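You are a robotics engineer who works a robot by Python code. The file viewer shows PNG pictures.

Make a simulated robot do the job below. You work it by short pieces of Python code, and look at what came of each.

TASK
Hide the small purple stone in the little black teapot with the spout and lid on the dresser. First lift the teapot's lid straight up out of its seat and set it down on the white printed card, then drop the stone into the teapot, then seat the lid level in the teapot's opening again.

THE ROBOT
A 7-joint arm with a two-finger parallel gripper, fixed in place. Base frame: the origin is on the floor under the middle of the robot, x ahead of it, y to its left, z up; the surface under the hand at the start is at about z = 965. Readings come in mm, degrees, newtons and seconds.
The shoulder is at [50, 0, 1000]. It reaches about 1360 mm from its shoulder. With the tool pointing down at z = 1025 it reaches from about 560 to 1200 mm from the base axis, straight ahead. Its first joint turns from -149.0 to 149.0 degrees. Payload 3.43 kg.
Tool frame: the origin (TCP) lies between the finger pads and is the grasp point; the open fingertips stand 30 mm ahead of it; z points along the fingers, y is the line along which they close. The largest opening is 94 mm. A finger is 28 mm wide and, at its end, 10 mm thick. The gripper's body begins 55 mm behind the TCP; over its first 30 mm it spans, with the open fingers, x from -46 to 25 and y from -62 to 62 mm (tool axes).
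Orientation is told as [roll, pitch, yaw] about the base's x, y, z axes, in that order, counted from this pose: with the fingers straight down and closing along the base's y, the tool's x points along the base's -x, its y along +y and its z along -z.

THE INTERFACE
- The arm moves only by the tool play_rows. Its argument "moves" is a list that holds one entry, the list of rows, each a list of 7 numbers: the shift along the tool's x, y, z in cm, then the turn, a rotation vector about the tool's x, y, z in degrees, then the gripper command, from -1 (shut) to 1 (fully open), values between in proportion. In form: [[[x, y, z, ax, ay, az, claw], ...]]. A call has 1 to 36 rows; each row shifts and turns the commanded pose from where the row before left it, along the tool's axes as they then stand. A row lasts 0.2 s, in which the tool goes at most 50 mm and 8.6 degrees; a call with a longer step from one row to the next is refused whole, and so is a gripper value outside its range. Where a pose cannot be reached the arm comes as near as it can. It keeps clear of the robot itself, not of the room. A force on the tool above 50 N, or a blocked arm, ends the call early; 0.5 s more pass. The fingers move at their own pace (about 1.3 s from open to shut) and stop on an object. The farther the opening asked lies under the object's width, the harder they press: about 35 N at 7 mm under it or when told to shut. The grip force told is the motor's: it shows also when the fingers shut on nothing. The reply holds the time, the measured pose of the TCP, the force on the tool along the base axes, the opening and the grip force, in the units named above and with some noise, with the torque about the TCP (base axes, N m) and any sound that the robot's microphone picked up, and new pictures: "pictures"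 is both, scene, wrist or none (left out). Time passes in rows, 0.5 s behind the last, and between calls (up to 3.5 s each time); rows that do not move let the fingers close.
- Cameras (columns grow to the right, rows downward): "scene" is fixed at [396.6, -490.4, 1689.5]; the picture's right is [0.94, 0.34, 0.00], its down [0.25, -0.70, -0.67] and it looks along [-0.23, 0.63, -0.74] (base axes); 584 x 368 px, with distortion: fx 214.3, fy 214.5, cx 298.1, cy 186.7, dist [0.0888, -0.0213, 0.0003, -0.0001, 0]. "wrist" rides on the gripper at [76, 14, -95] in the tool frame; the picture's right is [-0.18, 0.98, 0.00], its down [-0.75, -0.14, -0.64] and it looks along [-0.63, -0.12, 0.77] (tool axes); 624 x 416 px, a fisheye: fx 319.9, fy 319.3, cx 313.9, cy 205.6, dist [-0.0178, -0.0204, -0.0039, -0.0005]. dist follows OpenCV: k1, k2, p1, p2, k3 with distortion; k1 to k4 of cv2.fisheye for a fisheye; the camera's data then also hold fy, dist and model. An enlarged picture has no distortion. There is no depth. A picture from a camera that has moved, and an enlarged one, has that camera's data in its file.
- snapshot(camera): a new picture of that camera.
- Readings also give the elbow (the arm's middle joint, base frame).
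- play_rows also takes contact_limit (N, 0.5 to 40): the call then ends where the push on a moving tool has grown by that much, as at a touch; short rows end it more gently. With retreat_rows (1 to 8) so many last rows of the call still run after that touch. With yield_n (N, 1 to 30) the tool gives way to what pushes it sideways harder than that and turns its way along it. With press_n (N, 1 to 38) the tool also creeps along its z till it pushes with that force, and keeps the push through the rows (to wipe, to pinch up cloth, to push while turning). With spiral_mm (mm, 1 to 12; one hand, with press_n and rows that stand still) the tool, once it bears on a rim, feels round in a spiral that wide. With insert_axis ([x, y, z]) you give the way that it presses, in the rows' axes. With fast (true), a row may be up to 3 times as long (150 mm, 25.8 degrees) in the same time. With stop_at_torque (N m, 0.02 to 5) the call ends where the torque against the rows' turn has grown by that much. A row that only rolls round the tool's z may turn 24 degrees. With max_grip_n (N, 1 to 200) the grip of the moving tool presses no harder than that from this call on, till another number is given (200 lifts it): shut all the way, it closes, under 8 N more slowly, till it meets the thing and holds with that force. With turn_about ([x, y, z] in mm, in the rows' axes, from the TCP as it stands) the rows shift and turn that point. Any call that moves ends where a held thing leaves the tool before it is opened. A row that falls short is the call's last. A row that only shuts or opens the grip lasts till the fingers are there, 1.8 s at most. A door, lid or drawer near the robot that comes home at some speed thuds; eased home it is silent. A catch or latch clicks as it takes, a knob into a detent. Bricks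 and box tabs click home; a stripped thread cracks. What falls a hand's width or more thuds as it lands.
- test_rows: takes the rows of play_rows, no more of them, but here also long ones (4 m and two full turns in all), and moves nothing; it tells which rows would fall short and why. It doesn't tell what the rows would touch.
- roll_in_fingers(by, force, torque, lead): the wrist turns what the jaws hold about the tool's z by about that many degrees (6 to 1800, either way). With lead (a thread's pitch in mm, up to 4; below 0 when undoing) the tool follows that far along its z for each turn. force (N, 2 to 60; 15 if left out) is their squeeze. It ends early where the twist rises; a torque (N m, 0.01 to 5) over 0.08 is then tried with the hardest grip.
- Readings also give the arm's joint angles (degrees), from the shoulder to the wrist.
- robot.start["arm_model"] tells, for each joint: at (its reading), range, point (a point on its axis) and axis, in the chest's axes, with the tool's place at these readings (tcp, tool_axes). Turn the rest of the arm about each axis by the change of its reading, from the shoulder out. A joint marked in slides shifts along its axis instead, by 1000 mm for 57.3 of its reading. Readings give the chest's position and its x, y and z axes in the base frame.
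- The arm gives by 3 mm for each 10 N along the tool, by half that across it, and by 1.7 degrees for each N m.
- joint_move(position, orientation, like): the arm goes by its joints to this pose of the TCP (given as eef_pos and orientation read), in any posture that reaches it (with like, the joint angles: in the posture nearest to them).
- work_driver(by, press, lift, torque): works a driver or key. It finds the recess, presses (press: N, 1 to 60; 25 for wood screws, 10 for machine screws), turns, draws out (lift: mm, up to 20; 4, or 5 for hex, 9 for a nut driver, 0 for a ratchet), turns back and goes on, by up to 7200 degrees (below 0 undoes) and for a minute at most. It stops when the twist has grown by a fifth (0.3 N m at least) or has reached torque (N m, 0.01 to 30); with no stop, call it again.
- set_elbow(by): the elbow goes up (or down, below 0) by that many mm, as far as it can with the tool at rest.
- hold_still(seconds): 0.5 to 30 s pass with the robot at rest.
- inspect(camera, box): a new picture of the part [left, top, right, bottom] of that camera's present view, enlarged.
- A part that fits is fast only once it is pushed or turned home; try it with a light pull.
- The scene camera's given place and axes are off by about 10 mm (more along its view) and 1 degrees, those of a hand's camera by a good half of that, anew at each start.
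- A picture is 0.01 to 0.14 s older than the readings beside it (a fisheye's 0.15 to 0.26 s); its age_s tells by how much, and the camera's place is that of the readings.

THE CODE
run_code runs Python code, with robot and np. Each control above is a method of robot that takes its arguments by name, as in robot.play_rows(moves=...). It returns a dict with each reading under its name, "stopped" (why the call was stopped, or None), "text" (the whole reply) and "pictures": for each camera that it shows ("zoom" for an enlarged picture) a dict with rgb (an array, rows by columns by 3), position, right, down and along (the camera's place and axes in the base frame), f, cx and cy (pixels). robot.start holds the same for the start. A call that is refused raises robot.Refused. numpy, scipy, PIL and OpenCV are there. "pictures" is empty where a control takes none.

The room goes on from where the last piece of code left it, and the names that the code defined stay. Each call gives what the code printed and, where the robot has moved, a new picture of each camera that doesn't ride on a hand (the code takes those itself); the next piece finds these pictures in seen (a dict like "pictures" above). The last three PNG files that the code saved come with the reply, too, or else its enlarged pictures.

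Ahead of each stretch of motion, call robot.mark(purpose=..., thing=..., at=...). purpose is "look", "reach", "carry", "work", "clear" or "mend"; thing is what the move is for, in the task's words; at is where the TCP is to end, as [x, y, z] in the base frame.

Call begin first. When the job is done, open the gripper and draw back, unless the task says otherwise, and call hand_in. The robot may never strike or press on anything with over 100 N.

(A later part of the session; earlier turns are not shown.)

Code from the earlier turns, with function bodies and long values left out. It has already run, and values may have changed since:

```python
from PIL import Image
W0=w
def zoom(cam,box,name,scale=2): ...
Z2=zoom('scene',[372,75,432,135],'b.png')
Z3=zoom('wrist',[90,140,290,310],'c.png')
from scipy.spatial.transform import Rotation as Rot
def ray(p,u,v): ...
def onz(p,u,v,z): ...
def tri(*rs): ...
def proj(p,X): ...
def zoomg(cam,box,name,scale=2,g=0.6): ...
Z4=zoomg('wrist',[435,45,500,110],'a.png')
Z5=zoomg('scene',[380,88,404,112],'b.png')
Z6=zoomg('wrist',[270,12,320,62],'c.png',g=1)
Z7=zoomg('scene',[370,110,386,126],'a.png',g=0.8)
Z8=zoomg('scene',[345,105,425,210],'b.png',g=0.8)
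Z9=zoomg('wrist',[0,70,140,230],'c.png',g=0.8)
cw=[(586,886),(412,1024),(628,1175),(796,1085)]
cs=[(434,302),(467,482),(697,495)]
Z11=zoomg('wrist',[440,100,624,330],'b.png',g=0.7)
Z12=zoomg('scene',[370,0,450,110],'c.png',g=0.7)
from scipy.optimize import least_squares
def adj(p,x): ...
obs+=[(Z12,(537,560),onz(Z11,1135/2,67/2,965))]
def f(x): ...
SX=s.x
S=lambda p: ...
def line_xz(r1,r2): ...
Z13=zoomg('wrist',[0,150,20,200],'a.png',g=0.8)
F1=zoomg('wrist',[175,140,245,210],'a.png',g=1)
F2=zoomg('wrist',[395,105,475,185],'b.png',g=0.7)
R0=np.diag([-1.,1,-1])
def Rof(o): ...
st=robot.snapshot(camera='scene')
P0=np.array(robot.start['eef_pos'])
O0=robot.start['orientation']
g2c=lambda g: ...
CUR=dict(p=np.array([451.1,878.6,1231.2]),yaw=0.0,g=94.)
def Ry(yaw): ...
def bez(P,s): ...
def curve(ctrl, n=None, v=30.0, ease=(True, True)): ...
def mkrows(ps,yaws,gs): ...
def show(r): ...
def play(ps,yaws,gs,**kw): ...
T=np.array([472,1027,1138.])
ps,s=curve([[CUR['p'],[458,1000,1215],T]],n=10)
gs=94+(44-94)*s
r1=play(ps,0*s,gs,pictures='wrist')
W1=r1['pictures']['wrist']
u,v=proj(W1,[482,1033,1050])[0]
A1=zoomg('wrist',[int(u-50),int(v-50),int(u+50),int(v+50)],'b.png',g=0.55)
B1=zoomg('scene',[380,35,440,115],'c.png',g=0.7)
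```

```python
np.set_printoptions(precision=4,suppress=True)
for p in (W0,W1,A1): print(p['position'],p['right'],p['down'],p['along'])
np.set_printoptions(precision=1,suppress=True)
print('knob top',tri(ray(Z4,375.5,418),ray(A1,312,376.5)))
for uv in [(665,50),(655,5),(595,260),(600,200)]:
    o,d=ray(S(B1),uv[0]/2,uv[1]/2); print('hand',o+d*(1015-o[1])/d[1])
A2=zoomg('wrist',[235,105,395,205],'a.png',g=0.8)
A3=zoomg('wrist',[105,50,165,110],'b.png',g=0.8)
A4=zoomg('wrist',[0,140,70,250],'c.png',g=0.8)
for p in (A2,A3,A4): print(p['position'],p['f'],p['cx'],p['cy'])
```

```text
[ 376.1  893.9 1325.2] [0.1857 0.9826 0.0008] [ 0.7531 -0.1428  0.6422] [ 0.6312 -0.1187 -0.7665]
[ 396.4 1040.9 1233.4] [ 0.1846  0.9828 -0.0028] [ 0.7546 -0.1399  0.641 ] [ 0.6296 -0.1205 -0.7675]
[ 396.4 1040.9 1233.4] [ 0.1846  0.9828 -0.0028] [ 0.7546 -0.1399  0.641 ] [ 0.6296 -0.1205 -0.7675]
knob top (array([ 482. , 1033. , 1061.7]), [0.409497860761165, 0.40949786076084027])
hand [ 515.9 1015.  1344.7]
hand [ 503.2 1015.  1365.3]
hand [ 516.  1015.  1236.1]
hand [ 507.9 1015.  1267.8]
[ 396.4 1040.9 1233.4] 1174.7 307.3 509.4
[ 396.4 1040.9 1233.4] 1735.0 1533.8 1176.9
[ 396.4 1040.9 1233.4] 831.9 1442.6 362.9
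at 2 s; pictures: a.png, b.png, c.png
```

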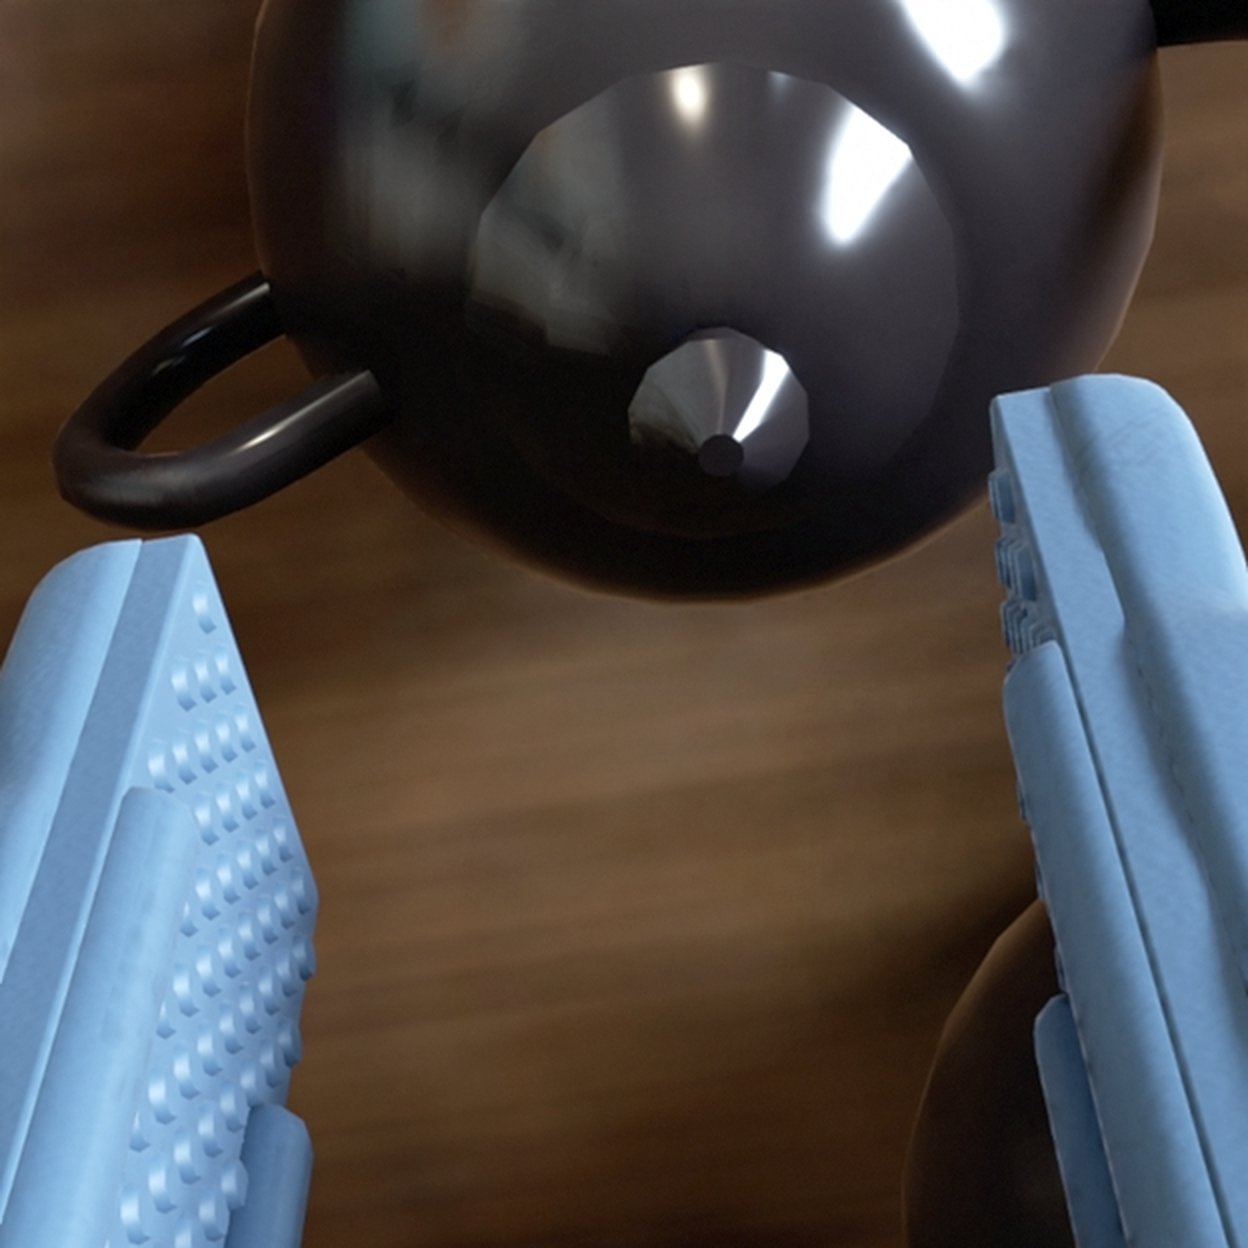

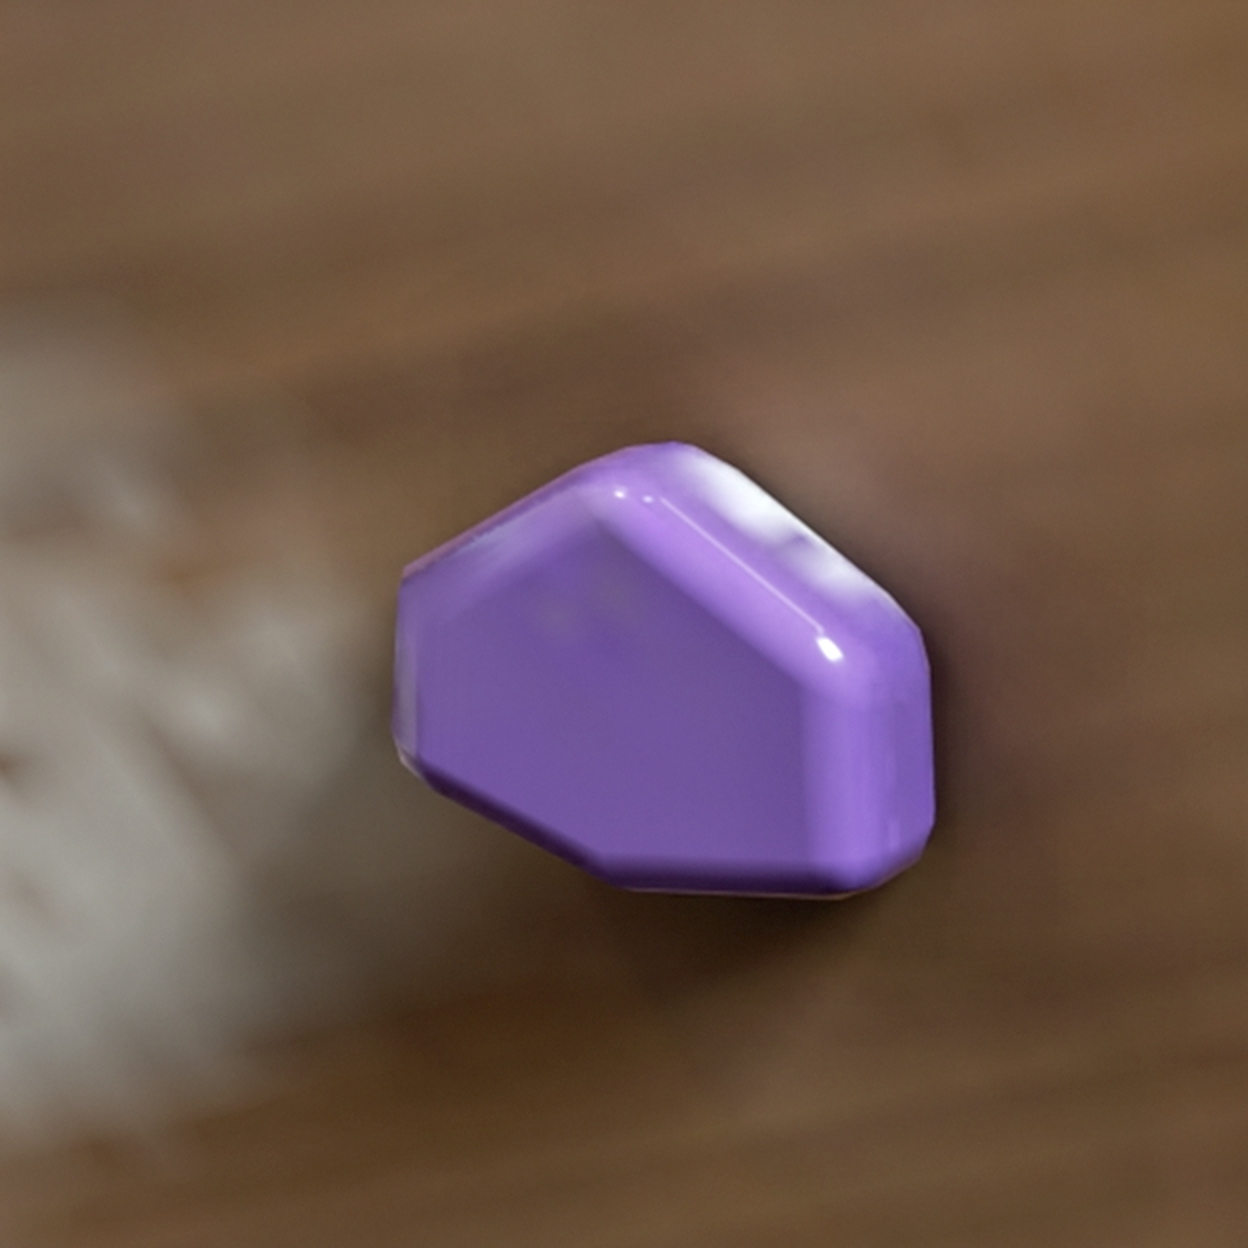

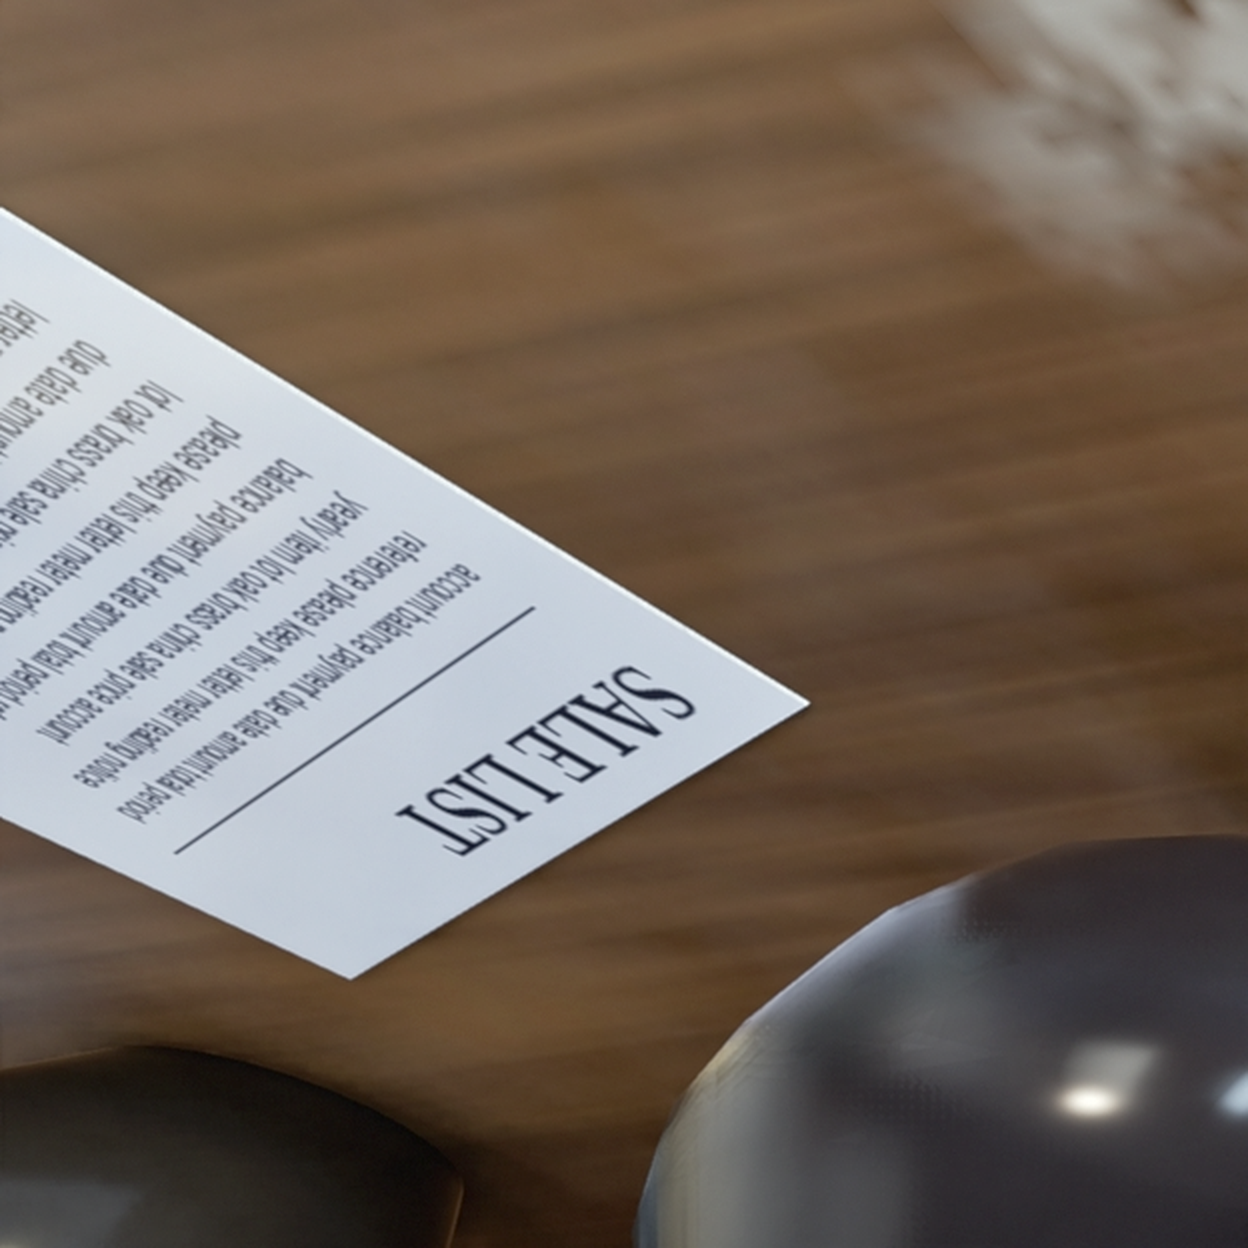

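```python
# nominal mount
def camR(p): return np.stack([p['right'],p['down'],p['along']],1)
Mn=Rot.from_matrix([R0.T@camR(W0),R0.T@camR(W1)]).mean().as_matrix()
tn=np.array([76,14,-95.])
def cdir(p,uv):
    o,d=ray(p,uv[0]/2-.25,uv[1]/2-.25); return camR(p).T@d
def toolpose(p): 
    R=camR(p)@Mn.T; return np.array(p['position'])-R@tn,R
poses={0:(np.mean([toolpose(W0)[0],[451.1,878.9,1231.3],P0],0),R0),
       1:(np.mean([toolpose(W1)[0],T,r1['eef_pos']],0),R0)}
fing=[(F1,(645,279),1,-93.8/2),(F1,(963,975),-1,-93.8/2),(F2,(335,303),1,93.8/2),(F2,(311,985),-1,93.8/2),
      (A2,(198,531),1,-45/2),(A2,(320,898),-1,-45/2),(A2,(989,394),1,45/2)]
tracks={'knob':[(0,Z4,(751,836)),(1,A1,(624,753))],
 'c3':[(0,Z3,(323,250)),(1,A4,(810,704))],
 'c2':[(0,Z9,(628,1175)),(1,A4,(351,979))],
 'rule':[(0,Z3,(150,169)),(1,A4,(535,607))],
 's1':[(0,Z6,(688,470)),(1,A3,(597,519))],
 's2':[(0,Z6,(838,660)),(1,A3,(803,682))],
 's3':[(0,Z6,(783,848)),(1,A3,(808,856))],
 's4':[(0,Z6,(556,843)),(1,A3,(600,852))],
 's5':[(0,Z6,(408,730)),(1,A3,(418,752))],
}
def BA(verbose=True):
    names=list(tracks);pk=list(poses)
    X0=[tri(*[ray(p,uv[0]/2,uv[1]/2) for _,p,uv in tracks[n]])[0] for n in names]
    fd=[cdir(p,uv) for p,uv,_,_ in fing]
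    td={n:[cdir(p,uv) for _,p,uv in tracks[n]] for n in names}
    def unpack(x):
        M=Rot.from_rotvec(np.radians(x[:3])).as_matrix()@Mn; t=tn+x[3:6]
        PP={k:(poses[k][0]+x[9+6*i:12+6*i],Rot.from_rotvec(np.radians(x[12+6*i:15+6*i])).as_matrix()@poses[k][1]) for i,k in enumerate(pk)}
        return M,t,PP,x[9+6*len(pk):].reshape(-1,3)
    def f(x):
        M,t,PP,X=unpack(x);r=[x[:3]/0.5,x[3:6]/4,x[6:9]/np.array([.8,.6,.5])]
        for i in range(len(pk)): r+=[x[9+6*i:12+6*i]/0.6,x[12+6*i:15+6*i]/0.08]
        for (p,uv,sx,y),d in zip(fing,fd):
            Q=np.array([sx*(14+x[6]),y+np.sign(y)*x[7],30+x[8]]); r.append(np.cross(Q-t,M@d)/0.25)
        for n,Q in zip(names,X):
            for (k,p,uv),d in zip(tracks[n],td[n]):
                pp,R=PP[k]; v=Q-(pp+R@t); r.append(np.cross(v/np.linalg.norm(v),R@M@d)/0.0008)
        return np.concatenate(r)
    x0=np.r_[np.zeros(9+6*len(pk)),np.ravel(X0)]
    s=least_squares(f,x0); M,t,PP,X=unpack(s.x)
    sd=np.sqrt(np.diag(np.linalg.inv(s.jac.T@s.jac)))
    if verbose:
        print('cost',s.cost,'mount',np.round(s.x[:9],2).tolist(),np.round(sd[:9],2).tolist())
        for k in pk: print(k,PP[k][0])
        for n,Q,e in zip(names,X,sd[9+6*len(pk):].reshape(-1,3)): print(n,Q,e)
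    return M,t,PP,dict(zip(names,X))
M,tc,PP,XX=BA()
def C(p,k=None,pose=None):
    pp,R=PP[k] if k is not None else (pose if pose is not None else toolpose(p))
    q=dict(p);Q=R@M;q.update(position=pp+R@tc,right=Q[:,0],down=Q[:,1],along=Q[:,2]);return q
def circ(pts):
    pts=np.array(pts)[:,:2];A=np.c_[2*pts,np.ones(len(pts))];c=np.linalg.lstsq(A,(pts**2).sum(1),rcond=None)[0];return c[:2],np.sqrt(c[2]+c[0]**2+c[1]**2)
lid=[(340,263),(258,388),(232,527),(470,180),(628,149),(785,184),(912,280),(980,405),(988,548),(945,690),(590,883),(450,850),(335,778)]
kn=[(482,684),(515,616),(584,562),(634,556),(720,602),(756,660),(759,725),(728,785)]
for z in(1030,1035,1040): print('lid',z,circ([onz(C(A1,1),u/2,v/2,z) for u,v in lid]))
for z in(1052,1055,1058): print('knob',z,circ([onz(C(A1,1),u/2,v/2,z) for u,v in kn]))
```

```text
cost 2.801901404567925 mount [0.1, 0.03, -0.06, -0.98, -0.36, -0.03, -0.23, 0.76, 0.0] [0.26, 0.36, 0.17, 0.96, 0.77, 1.12, 0.15, 0.27, 0.5]
0 [ 451.5  879.  1230.8]
1 [ 471.5 1027.4 1138.5]
knob [ 483.5 1032.9 1058.3] [1.2 0.7 2.1]
c3 [534.1 566.2 960.9] [2.5 3.3 3.6]
c2 [588.3 365.5 959.5] [3.6 6.5 5. ]
rule [502.9 535.9 960.9] [2.4 3.7 3.7]
s1 [419.8 866.6 975.5] [1.4 1.1 2.2]
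s2 [431.8 873.9 975.2] [1.4 1.1 2.1]
s3 [442.  868.1 976.3] [1.5 1.2 2.1]
s4 [439.1 853.1 975.5] [1.5 1.2 2.2]
s5 [430.7 845.1 975.9] [1.5 1.2 2.2]
lid 1030 (array([ 483.9, 1033. ]), np.float64(22.479459289544273))
lid 1035 (array([ 481.8, 1033.2]), np.float64(21.927205602070266))
lid 1040 (array([ 479.6, 1033.4]), np.float64(21.374951914590426))
knob 1052 (array([ 483.3, 1033. ]), np.float64(7.7004043891639125))
knob 1055 (array([ 481.9, 1033.2]), np.float64(7.573142335188567))
knob 1058 (array([ 480.4, 1033.3]), np.float64(7.445880281328017))
at 2 s; pictures: none, as the robot has not moved
```

```python
G=np.array([483,1033,1076.5])
ps,s=curve([[CUR['p'],[483,1033,1122],[483,1033,1105],G]],n=7)
r2=play(ps,0*s,44+(34-44)*s,pictures='wrist')
W2=r2['pictures']['wrist']
A5=zoomg('wrist',[245,90,385,230],'a.png',g=0.55)
B2=zoomg('scene',[380,80,410,110],'b.png',g=0.6)
print(toolpose(A5)[0],2*proj(C(A5),XX['knob']))
```

```text
{'stopped': None, 't': 4.1, 'eef_pos': [483.6, 1033.6, 1076.1], 'orientation': [-0.1, 0.1, -0.1], 'contact_force': [-0.4, -0.5, -0.4], 'moment': [-0.05, 0.03, -0.01], 'finger_gap': 35.3, 'grip_force': 0.0, 'joint angles': [-67.3, 103.9, 18.4, 19.1, 0.1, -104.0, 67.3]}
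[ 482.6 1033.9 1076.5] [[612.  776.3]]
at 4 s; pictures: scene, a.png, b.png
```

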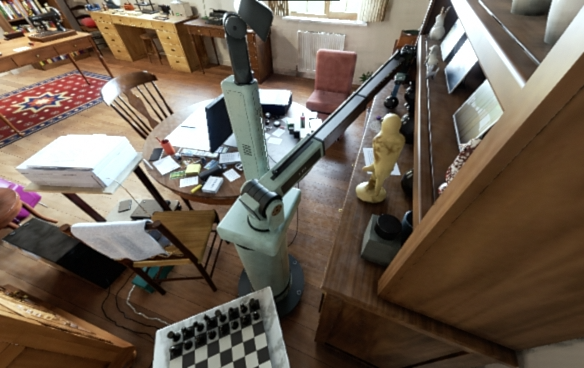

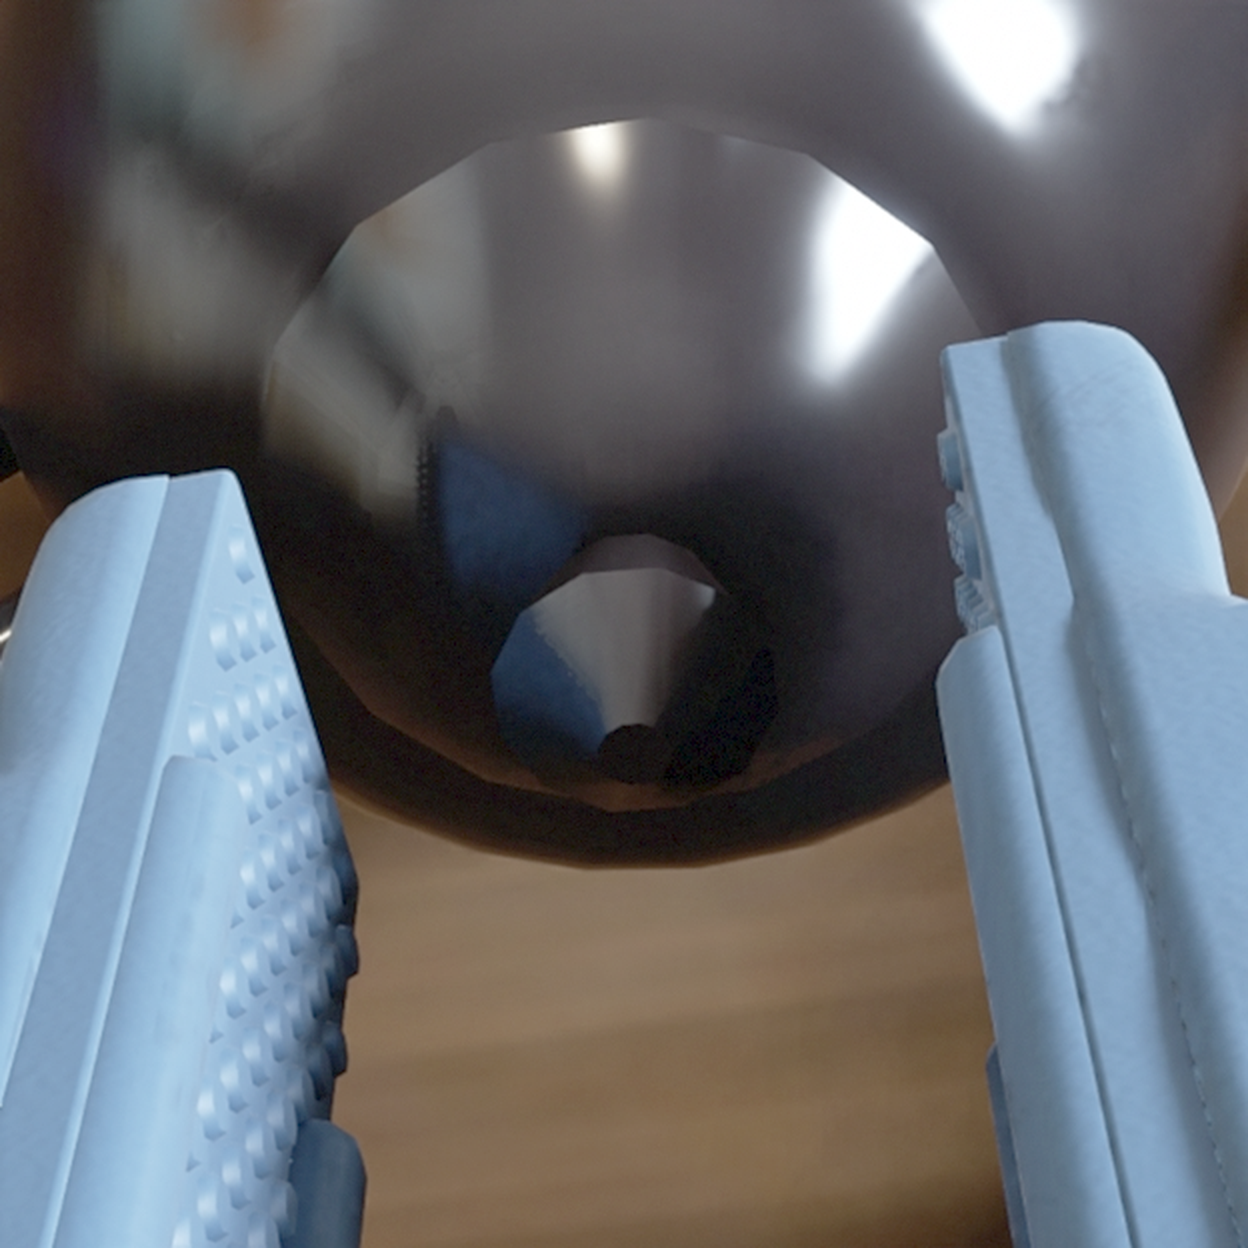

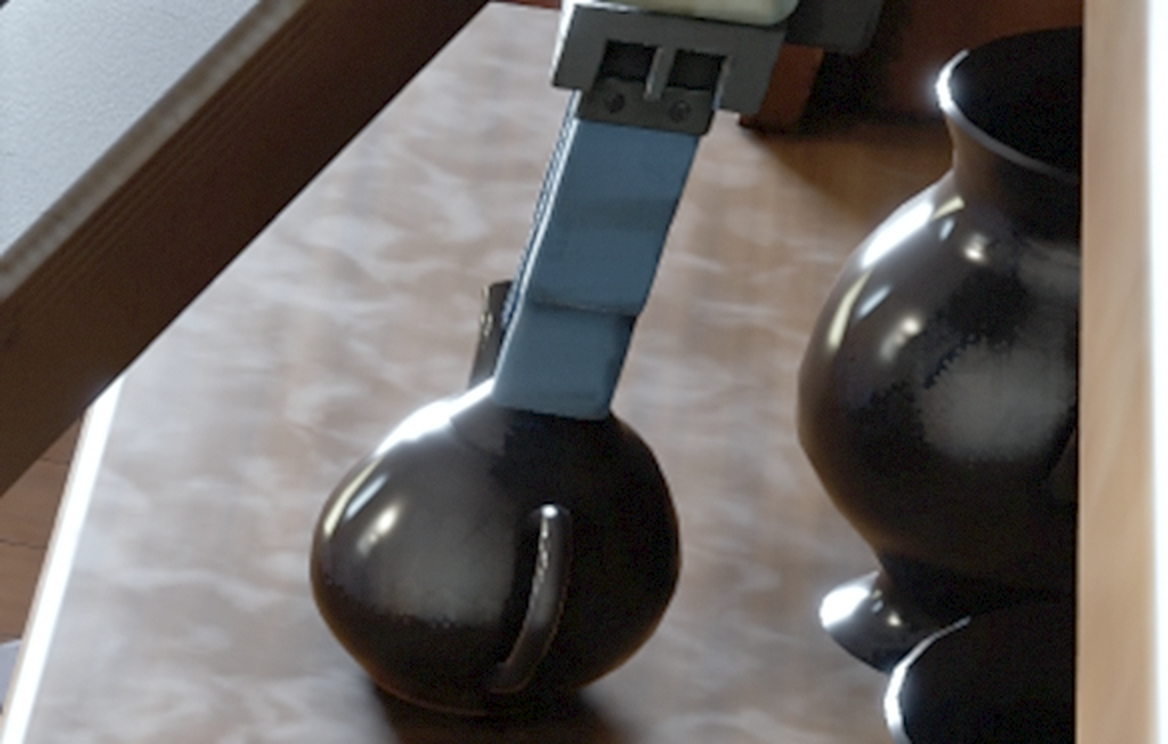

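```python
poses[2]=(np.mean([toolpose(W2)[0],G,r2['eef_pos']],0),R0)
tracks['knob'].append((2,A5,(633,753)))
tracks['l1']=[(1,A1,(340,263)),(2,A5,(356,226))]
tracks['l2']=[(1,A1,(912,280)),(2,A5,(932,243))]
tracks['l3']=[(1,A1,(785,184)),(2,A5,(806,153))]
fing+=[(A5,(233,467),1,-35.2/2),(A5,(360,885),-1,-35.2/2),(A5,(940,346),1,35.2/2)]
M,tc,PP,XX=BA()
print('knob in tool',PP[2][1].T@(XX['knob']-PP[2][0]))
# scene check
o,d=ray(S(B2),550/2,413/2); print('fingertip',o+d*(1033-24-o[1])/d[1])
for uv in[(650,157),(645,184),(634,230)]:
    o,d=ray(S(Z5),uv[0]/2,uv[1]/2); print('knob',o+d*(1034-o[1])/d[1])
```

```text
cost 3.9435572977749556 mount [0.06, 0.12, -0.09, -1.14, -0.51, -0.26, -0.25, 0.79, 0.0] [0.21, 0.29, 0.15, 0.77, 0.63, 0.96, 0.13, 0.2, 0.5]
0 [ 451.5  878.8 1230.8]
1 [ 471.3 1027.8 1138.4]
2 [ 483.2 1033.2 1076.6]
knob [ 483.5 1033.3 1057.4] [1.  0.4 1.7]
c3 [534.4 565.1 959.2] [2.1 3.1 3.2]
c2 [589.  363.4 957.4] [3.2 6.2 4.5]
rule [503.1 534.6 959.3] [2.1 3.4 3.3]
s1 [419.6 866.5 974.5] [1.1 1.  1.8]
s2 [431.6 873.9 974.1] [1.1 1.  1.8]
s3 [441.8 868.1 975.2] [1.1 1.  1.8]
s4 [439.  853.  974.4] [1.1 1.  1.8]
s5 [430.5 845.  974.8] [1.1 1.1 1.8]
l1 [ 465.9 1020.7 1026.6] [1.5 0.7 3.5]
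l2 [ 472.6 1052.6 1027. ] [2.1 0.5 4.8]
l3 [ 465.4 1046.3 1028.9] [2.1 0.5 5.4]
knob in tool [-0.3  0.2 19.1]
fingertip [ 483.2 1009.  1047.7]
knob [ 481.9 1034.  1061. ]
knob [ 482.5 1034.  1055.5]
knob [ 483.2 1034.  1046. ]
at 4 s; pictures: none, as the robot has not moved
```

```python
G=np.array([483.1,1033.1,1075.5])
r3=play([G,G],[0,0],[0,0],max_grip_n=20,pictures='wrist')
A6=zoomg('wrist',[245,90,385,230],'a.png',g=0.55)
print(toolpose(A6)[0])
```

```text
{'stopped': None, 't': 5.0, 'eef_pos': [483.2, 1032.9, 1075.5], 'orientation': [-0.1, 0.1, -0.1], 'contact_force': [-0.7, -0.6, -0.9], 'moment': [-0.02, 0.01, -0.03], 'finger_gap': 20.8, 'grip_force': 0.0, 'joint angles': [-67.3, 103.8, 18.4, 19.1, 0.1, -104.0, 67.3]}
[ 483.2 1033.1 1075.1]
at 5 s; pictures: scene, a.png
```

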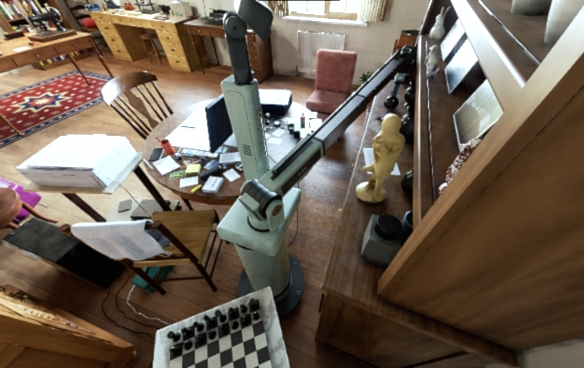

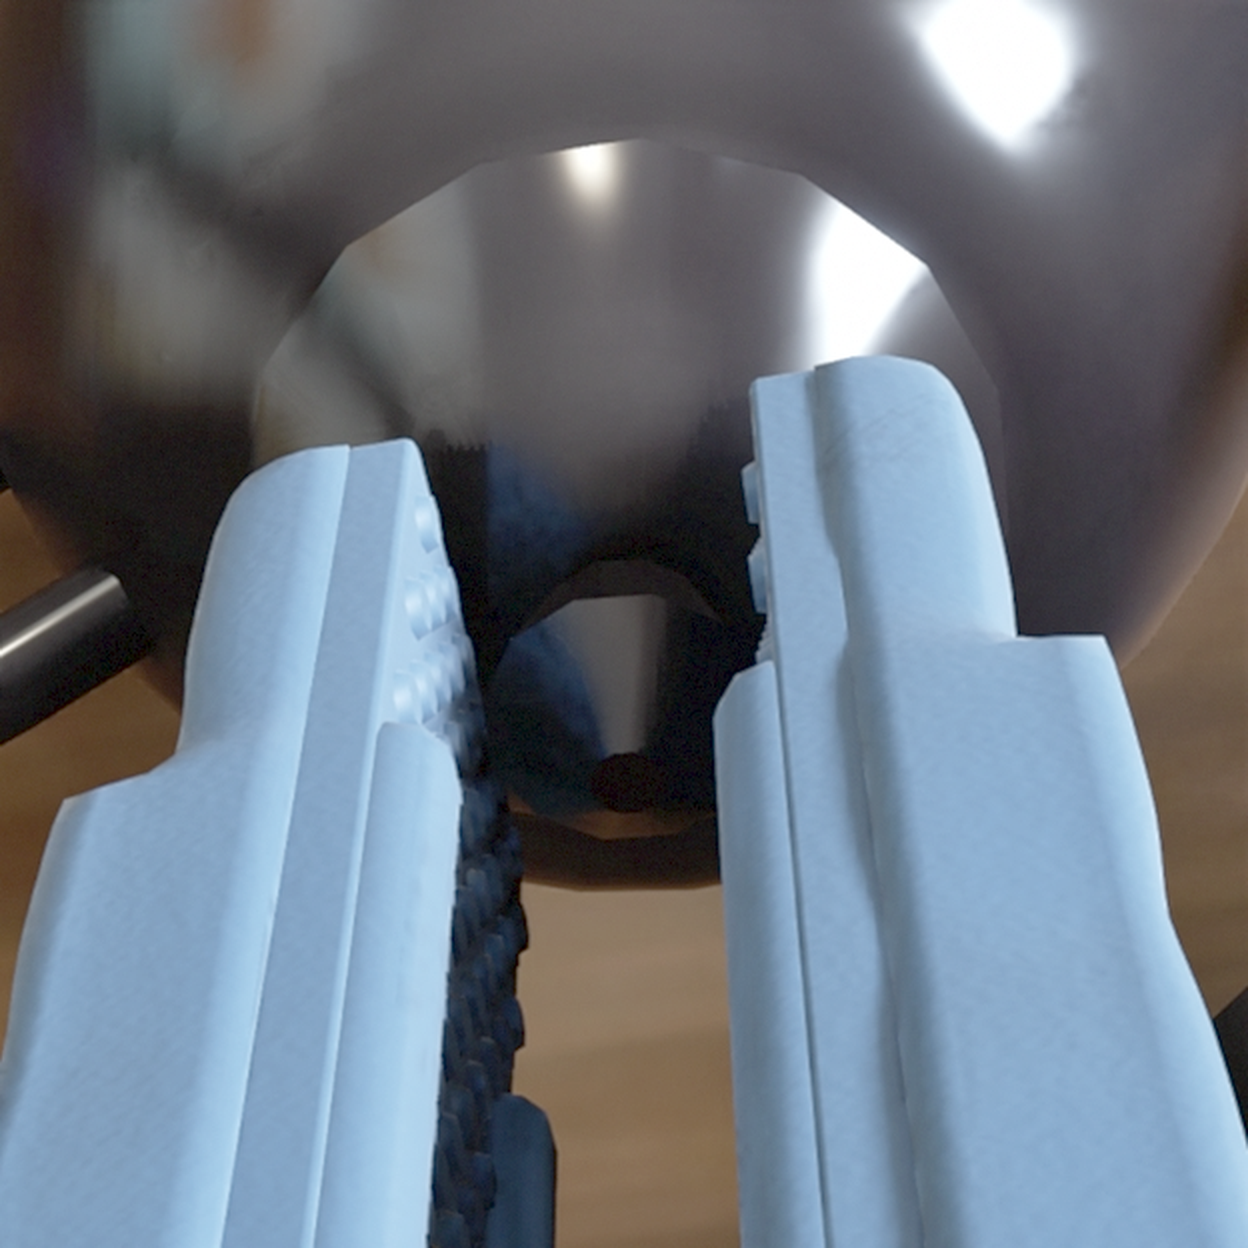

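```python
r3=play([G,G],[0,0],[0,0])
A6=zoomg('wrist',[245,90,385,230],'a.png',g=0.55)
if r3['grip_force']>10 and 9<r3['finger_gap']<18:
    robot.mark(purpose='carry',thing="teapot's lid",at=[465,485,1015])
    ps=[G+[0,0,h] for h in (2,6,12,20,30,38,42)]
    r4=play(ps,[0]*7,[0]*7,pictures='wrist')
    W4=r4['pictures']['wrist']
    A7=zoomg('wrist',[225,40,405,230],'b.png',g=0.55)
    B3=zoomg('scene',[380,80,410,110],'c.png',g=0.6)
```

```text
{'stopped': None, 't': 5.8, 'eef_pos': [483.3, 1032.8, 1075.6], 'orientation': [-0.1, 0.1, -0.1], 'contact_force': [-1.1, 0.1, 0.0], 'moment': [-0.04, -0.01, 0.05], 'finger_gap': 13.8, 'grip_force': 18.5, 'joint angles': [-67.2, 103.8, 18.4, 19.1, 0.1, -104.0, 67.3]}
{'stopped': None, 't': 7.7, 'eef_pos': [482.9, 1034.1, 1118.4], 'orientation': [-0.1, 0.1, -0.1], 'contact_force': [-0.5, 0.0, -0.2], 'moment': [0.02, -0.01, -0.04], 'finger_gap': 13.8, 'grip_force': 18.5, 'joint angles': [-67.3, 105.8, 18.8, 19.4, 0.1, -106.0, 67.3]}
at 8 s; pictures: scene, a.png, b.png, c.png
```

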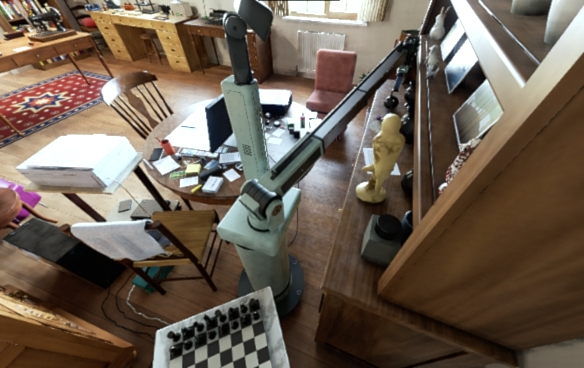

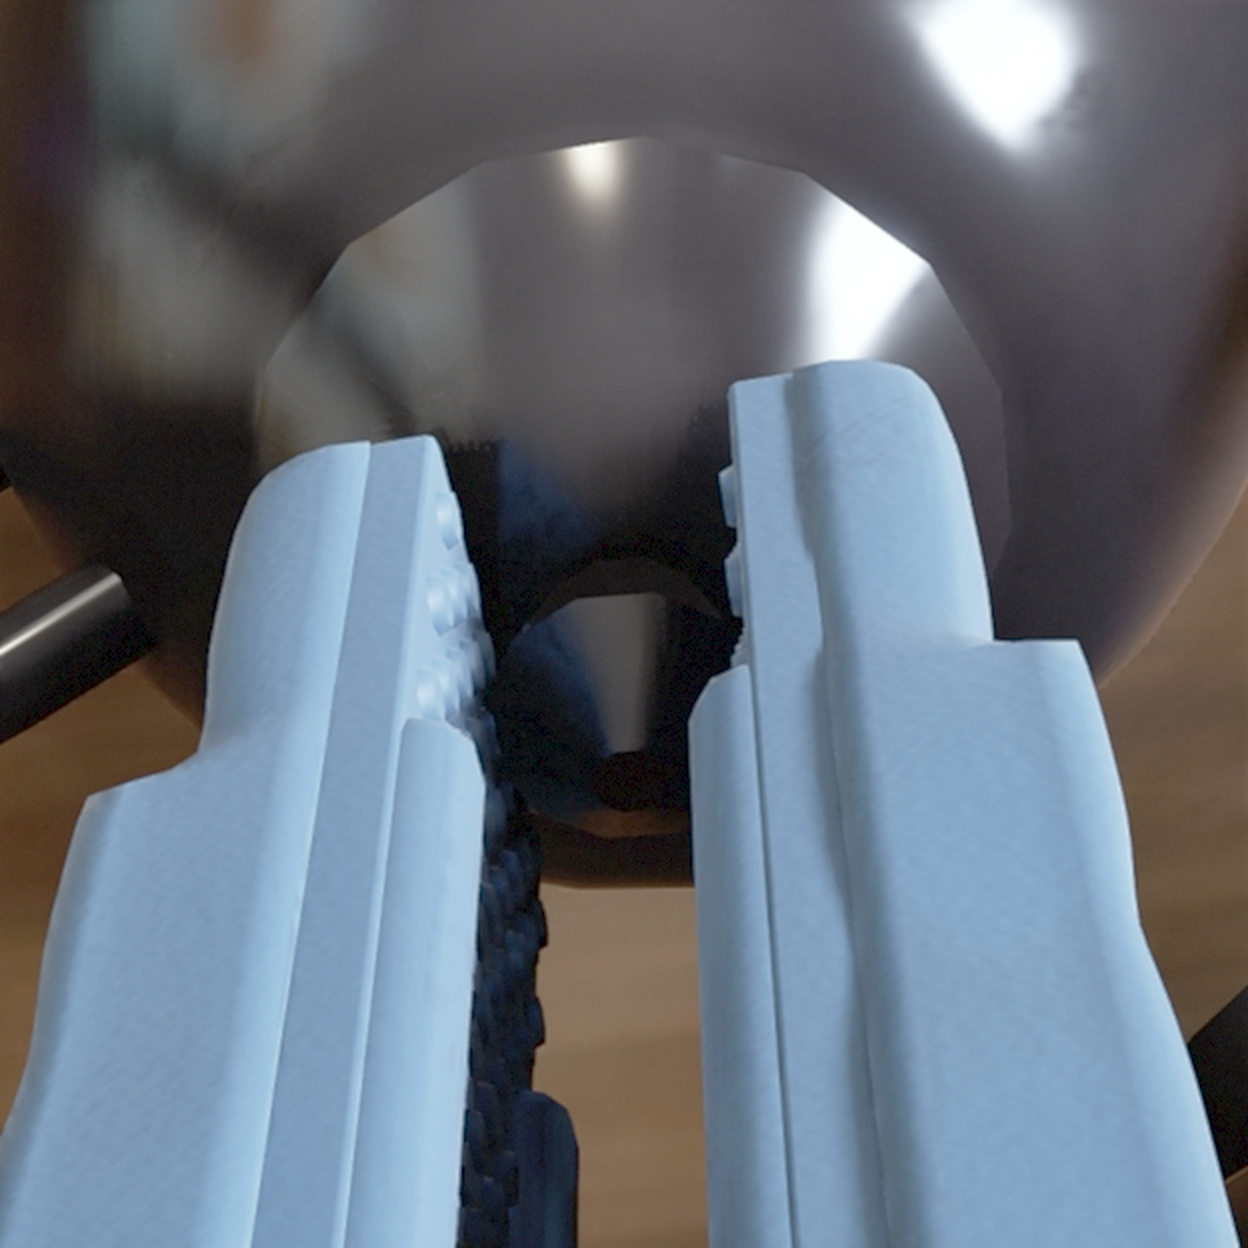

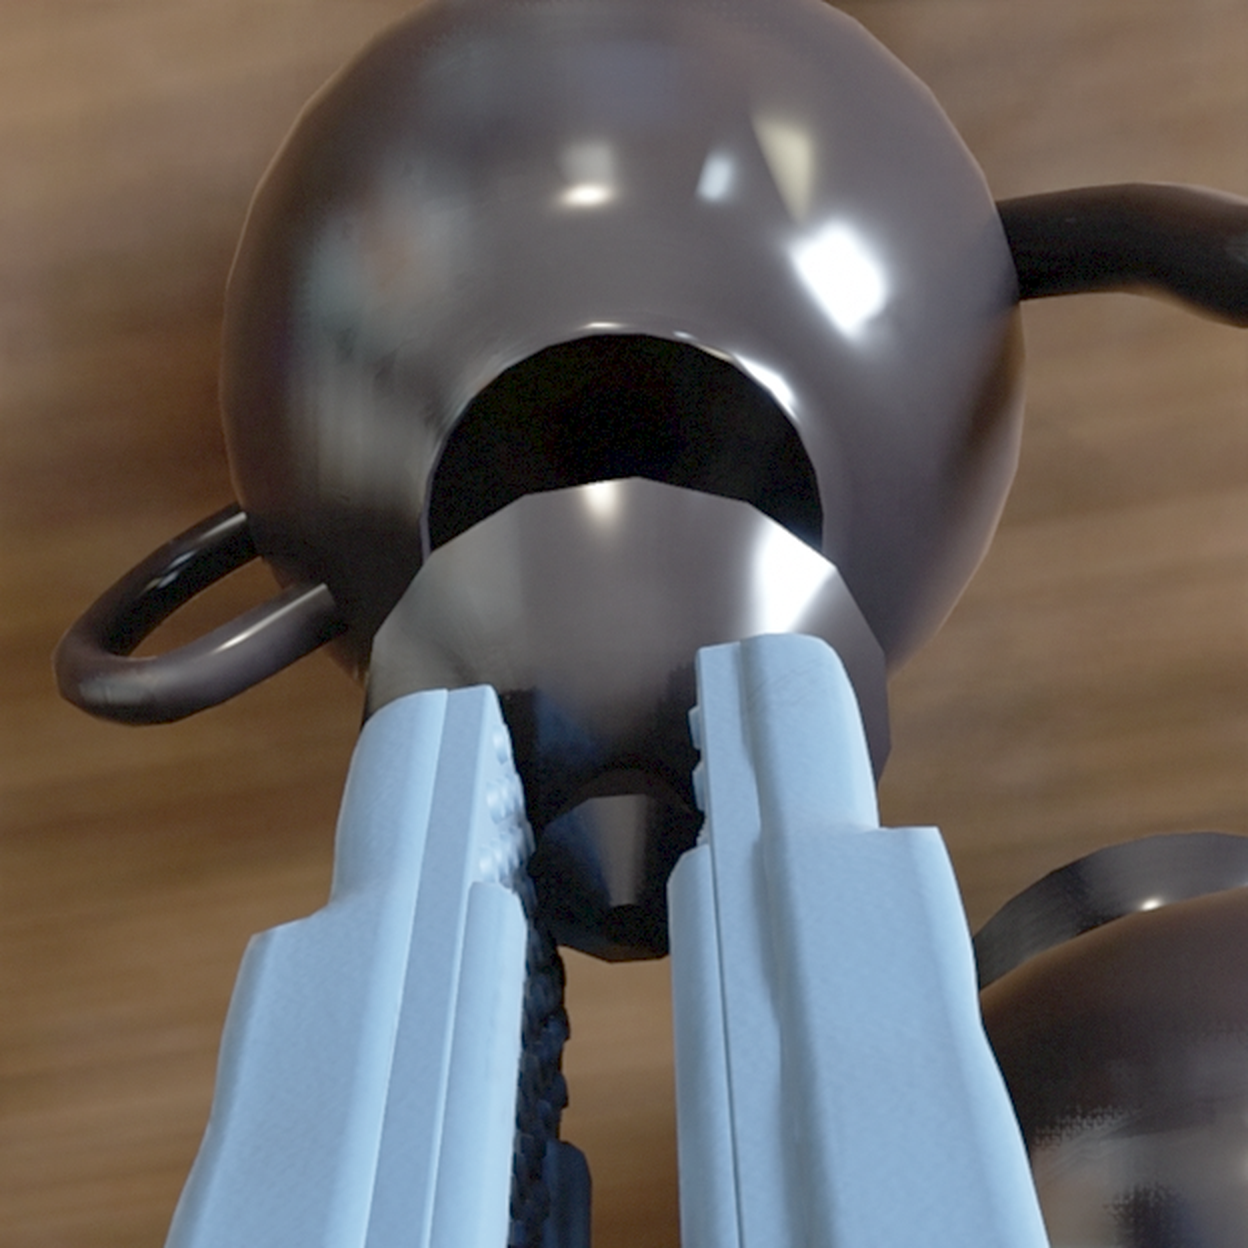

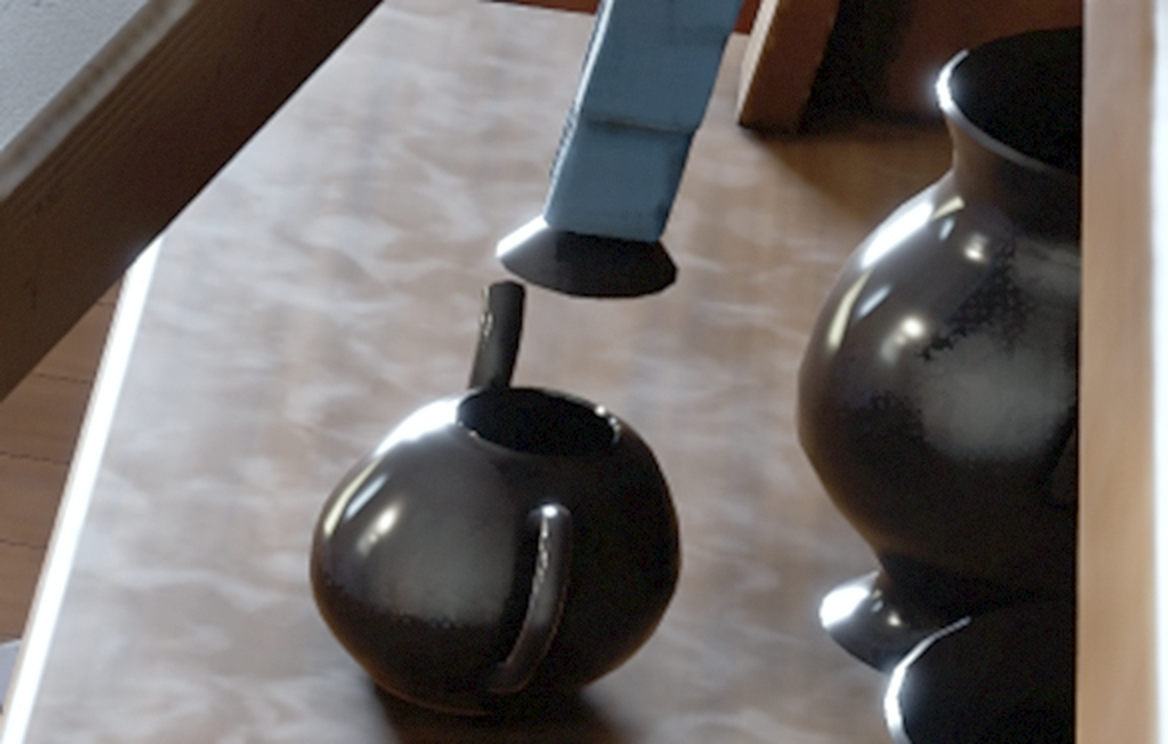

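```python
poses[4]=(np.mean([toolpose(W4)[0],CUR['p'],r4['eef_pos']],0),R0)
op=[(430,545),(430,490),(445,440),(480,390),(530,356),(585,337),(645,335),(700,347),(750,377),(790,418),(815,468),(823,525)]
for z in (1027,1030,1033): print(z,circ([onz(C(A7,pose=poses[4]),u/2,v/2,z) for u,v in op]))
T=np.array([465,487,1032.])
ps,s=curve([[CUR['p'],[450,850,1125],[455,487,1125],T]],n=20)
print(ps, np.linalg.norm(np.diff(ps,axis=0),axis=1).max())
tt=robot.test_rows(moves=[mkrows(ps,0*s,0*s)])['text'];print(tt)
if tt.startswith('every row'):
    r5=play(ps,0*s,0*s,pictures='wrist')
    W5=r5['pictures']['wrist']
    Image.fromarray(W5['rgb']).resize((1248,832),Image.LANCZOS).save('a.png')
    A8=zoomg('wrist',[380,60,600,280],'b.png',g=0.8)
    B4=zoomg('scene',[345,90,425,190],'c.png',g=0.7)
```

```text
1027 (array([ 485.1, 1033.3]), np.float64(20.546342220907306))
1030 (array([ 483.8, 1033.5]), np.float64(20.214214640678094))
1033 (array([ 482.6, 1033.7]), np.float64(19.882087060462045))
[[ 482.4 1029.2 1117.7]
 [ 480.1 1015.4 1118.2]
 [ 476.5  991.  1119. ]
 [ 472.6  958.7 1119.8]
 [ 469.   923.3 1120.3]
 [ 466.1  888.  1120.4]
 [ 463.8  852.6 1120.2]
 [ 461.8  817.1 1119.5]
 [ 460.3  781.7 1118.3]
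 [ 459.1  746.3 1116.6]
 [ 458.2  710.9 1114.1]
 [ 457.7  675.5 1110.8]
 [ 457.5  640.3 1106.5]
 [ 457.7  605.3 1100.7]
 [ 458.2  570.7 1093. ]
 [ 459.3  536.9 1082. ]
 [ 461.1  508.2 1066.8]
 [ 463.1  491.5 1049.1]
 [ 464.6  487.2 1035.9]
 [ 465.   487.  1032. ]] 35.49273732136367
every row is in reach
{'stopped': None, 't': 12.0, 'eef_pos': [463.1, 487.3, 1032.0], 'orientation': [-0.1, 0.1, -0.1], 'contact_force': [0.6, -0.6, 0.7], 'moment': [0.02, -0.03, 0.01], 'finger_gap': 13.8, 'grip_force': 18.8, 'joint angles': [-49.7, 110.0, 4.9, 5.4, 0.0, -110.2, 49.7]}
at 12 s; pictures: scene, a.png, b.png, c.png
```

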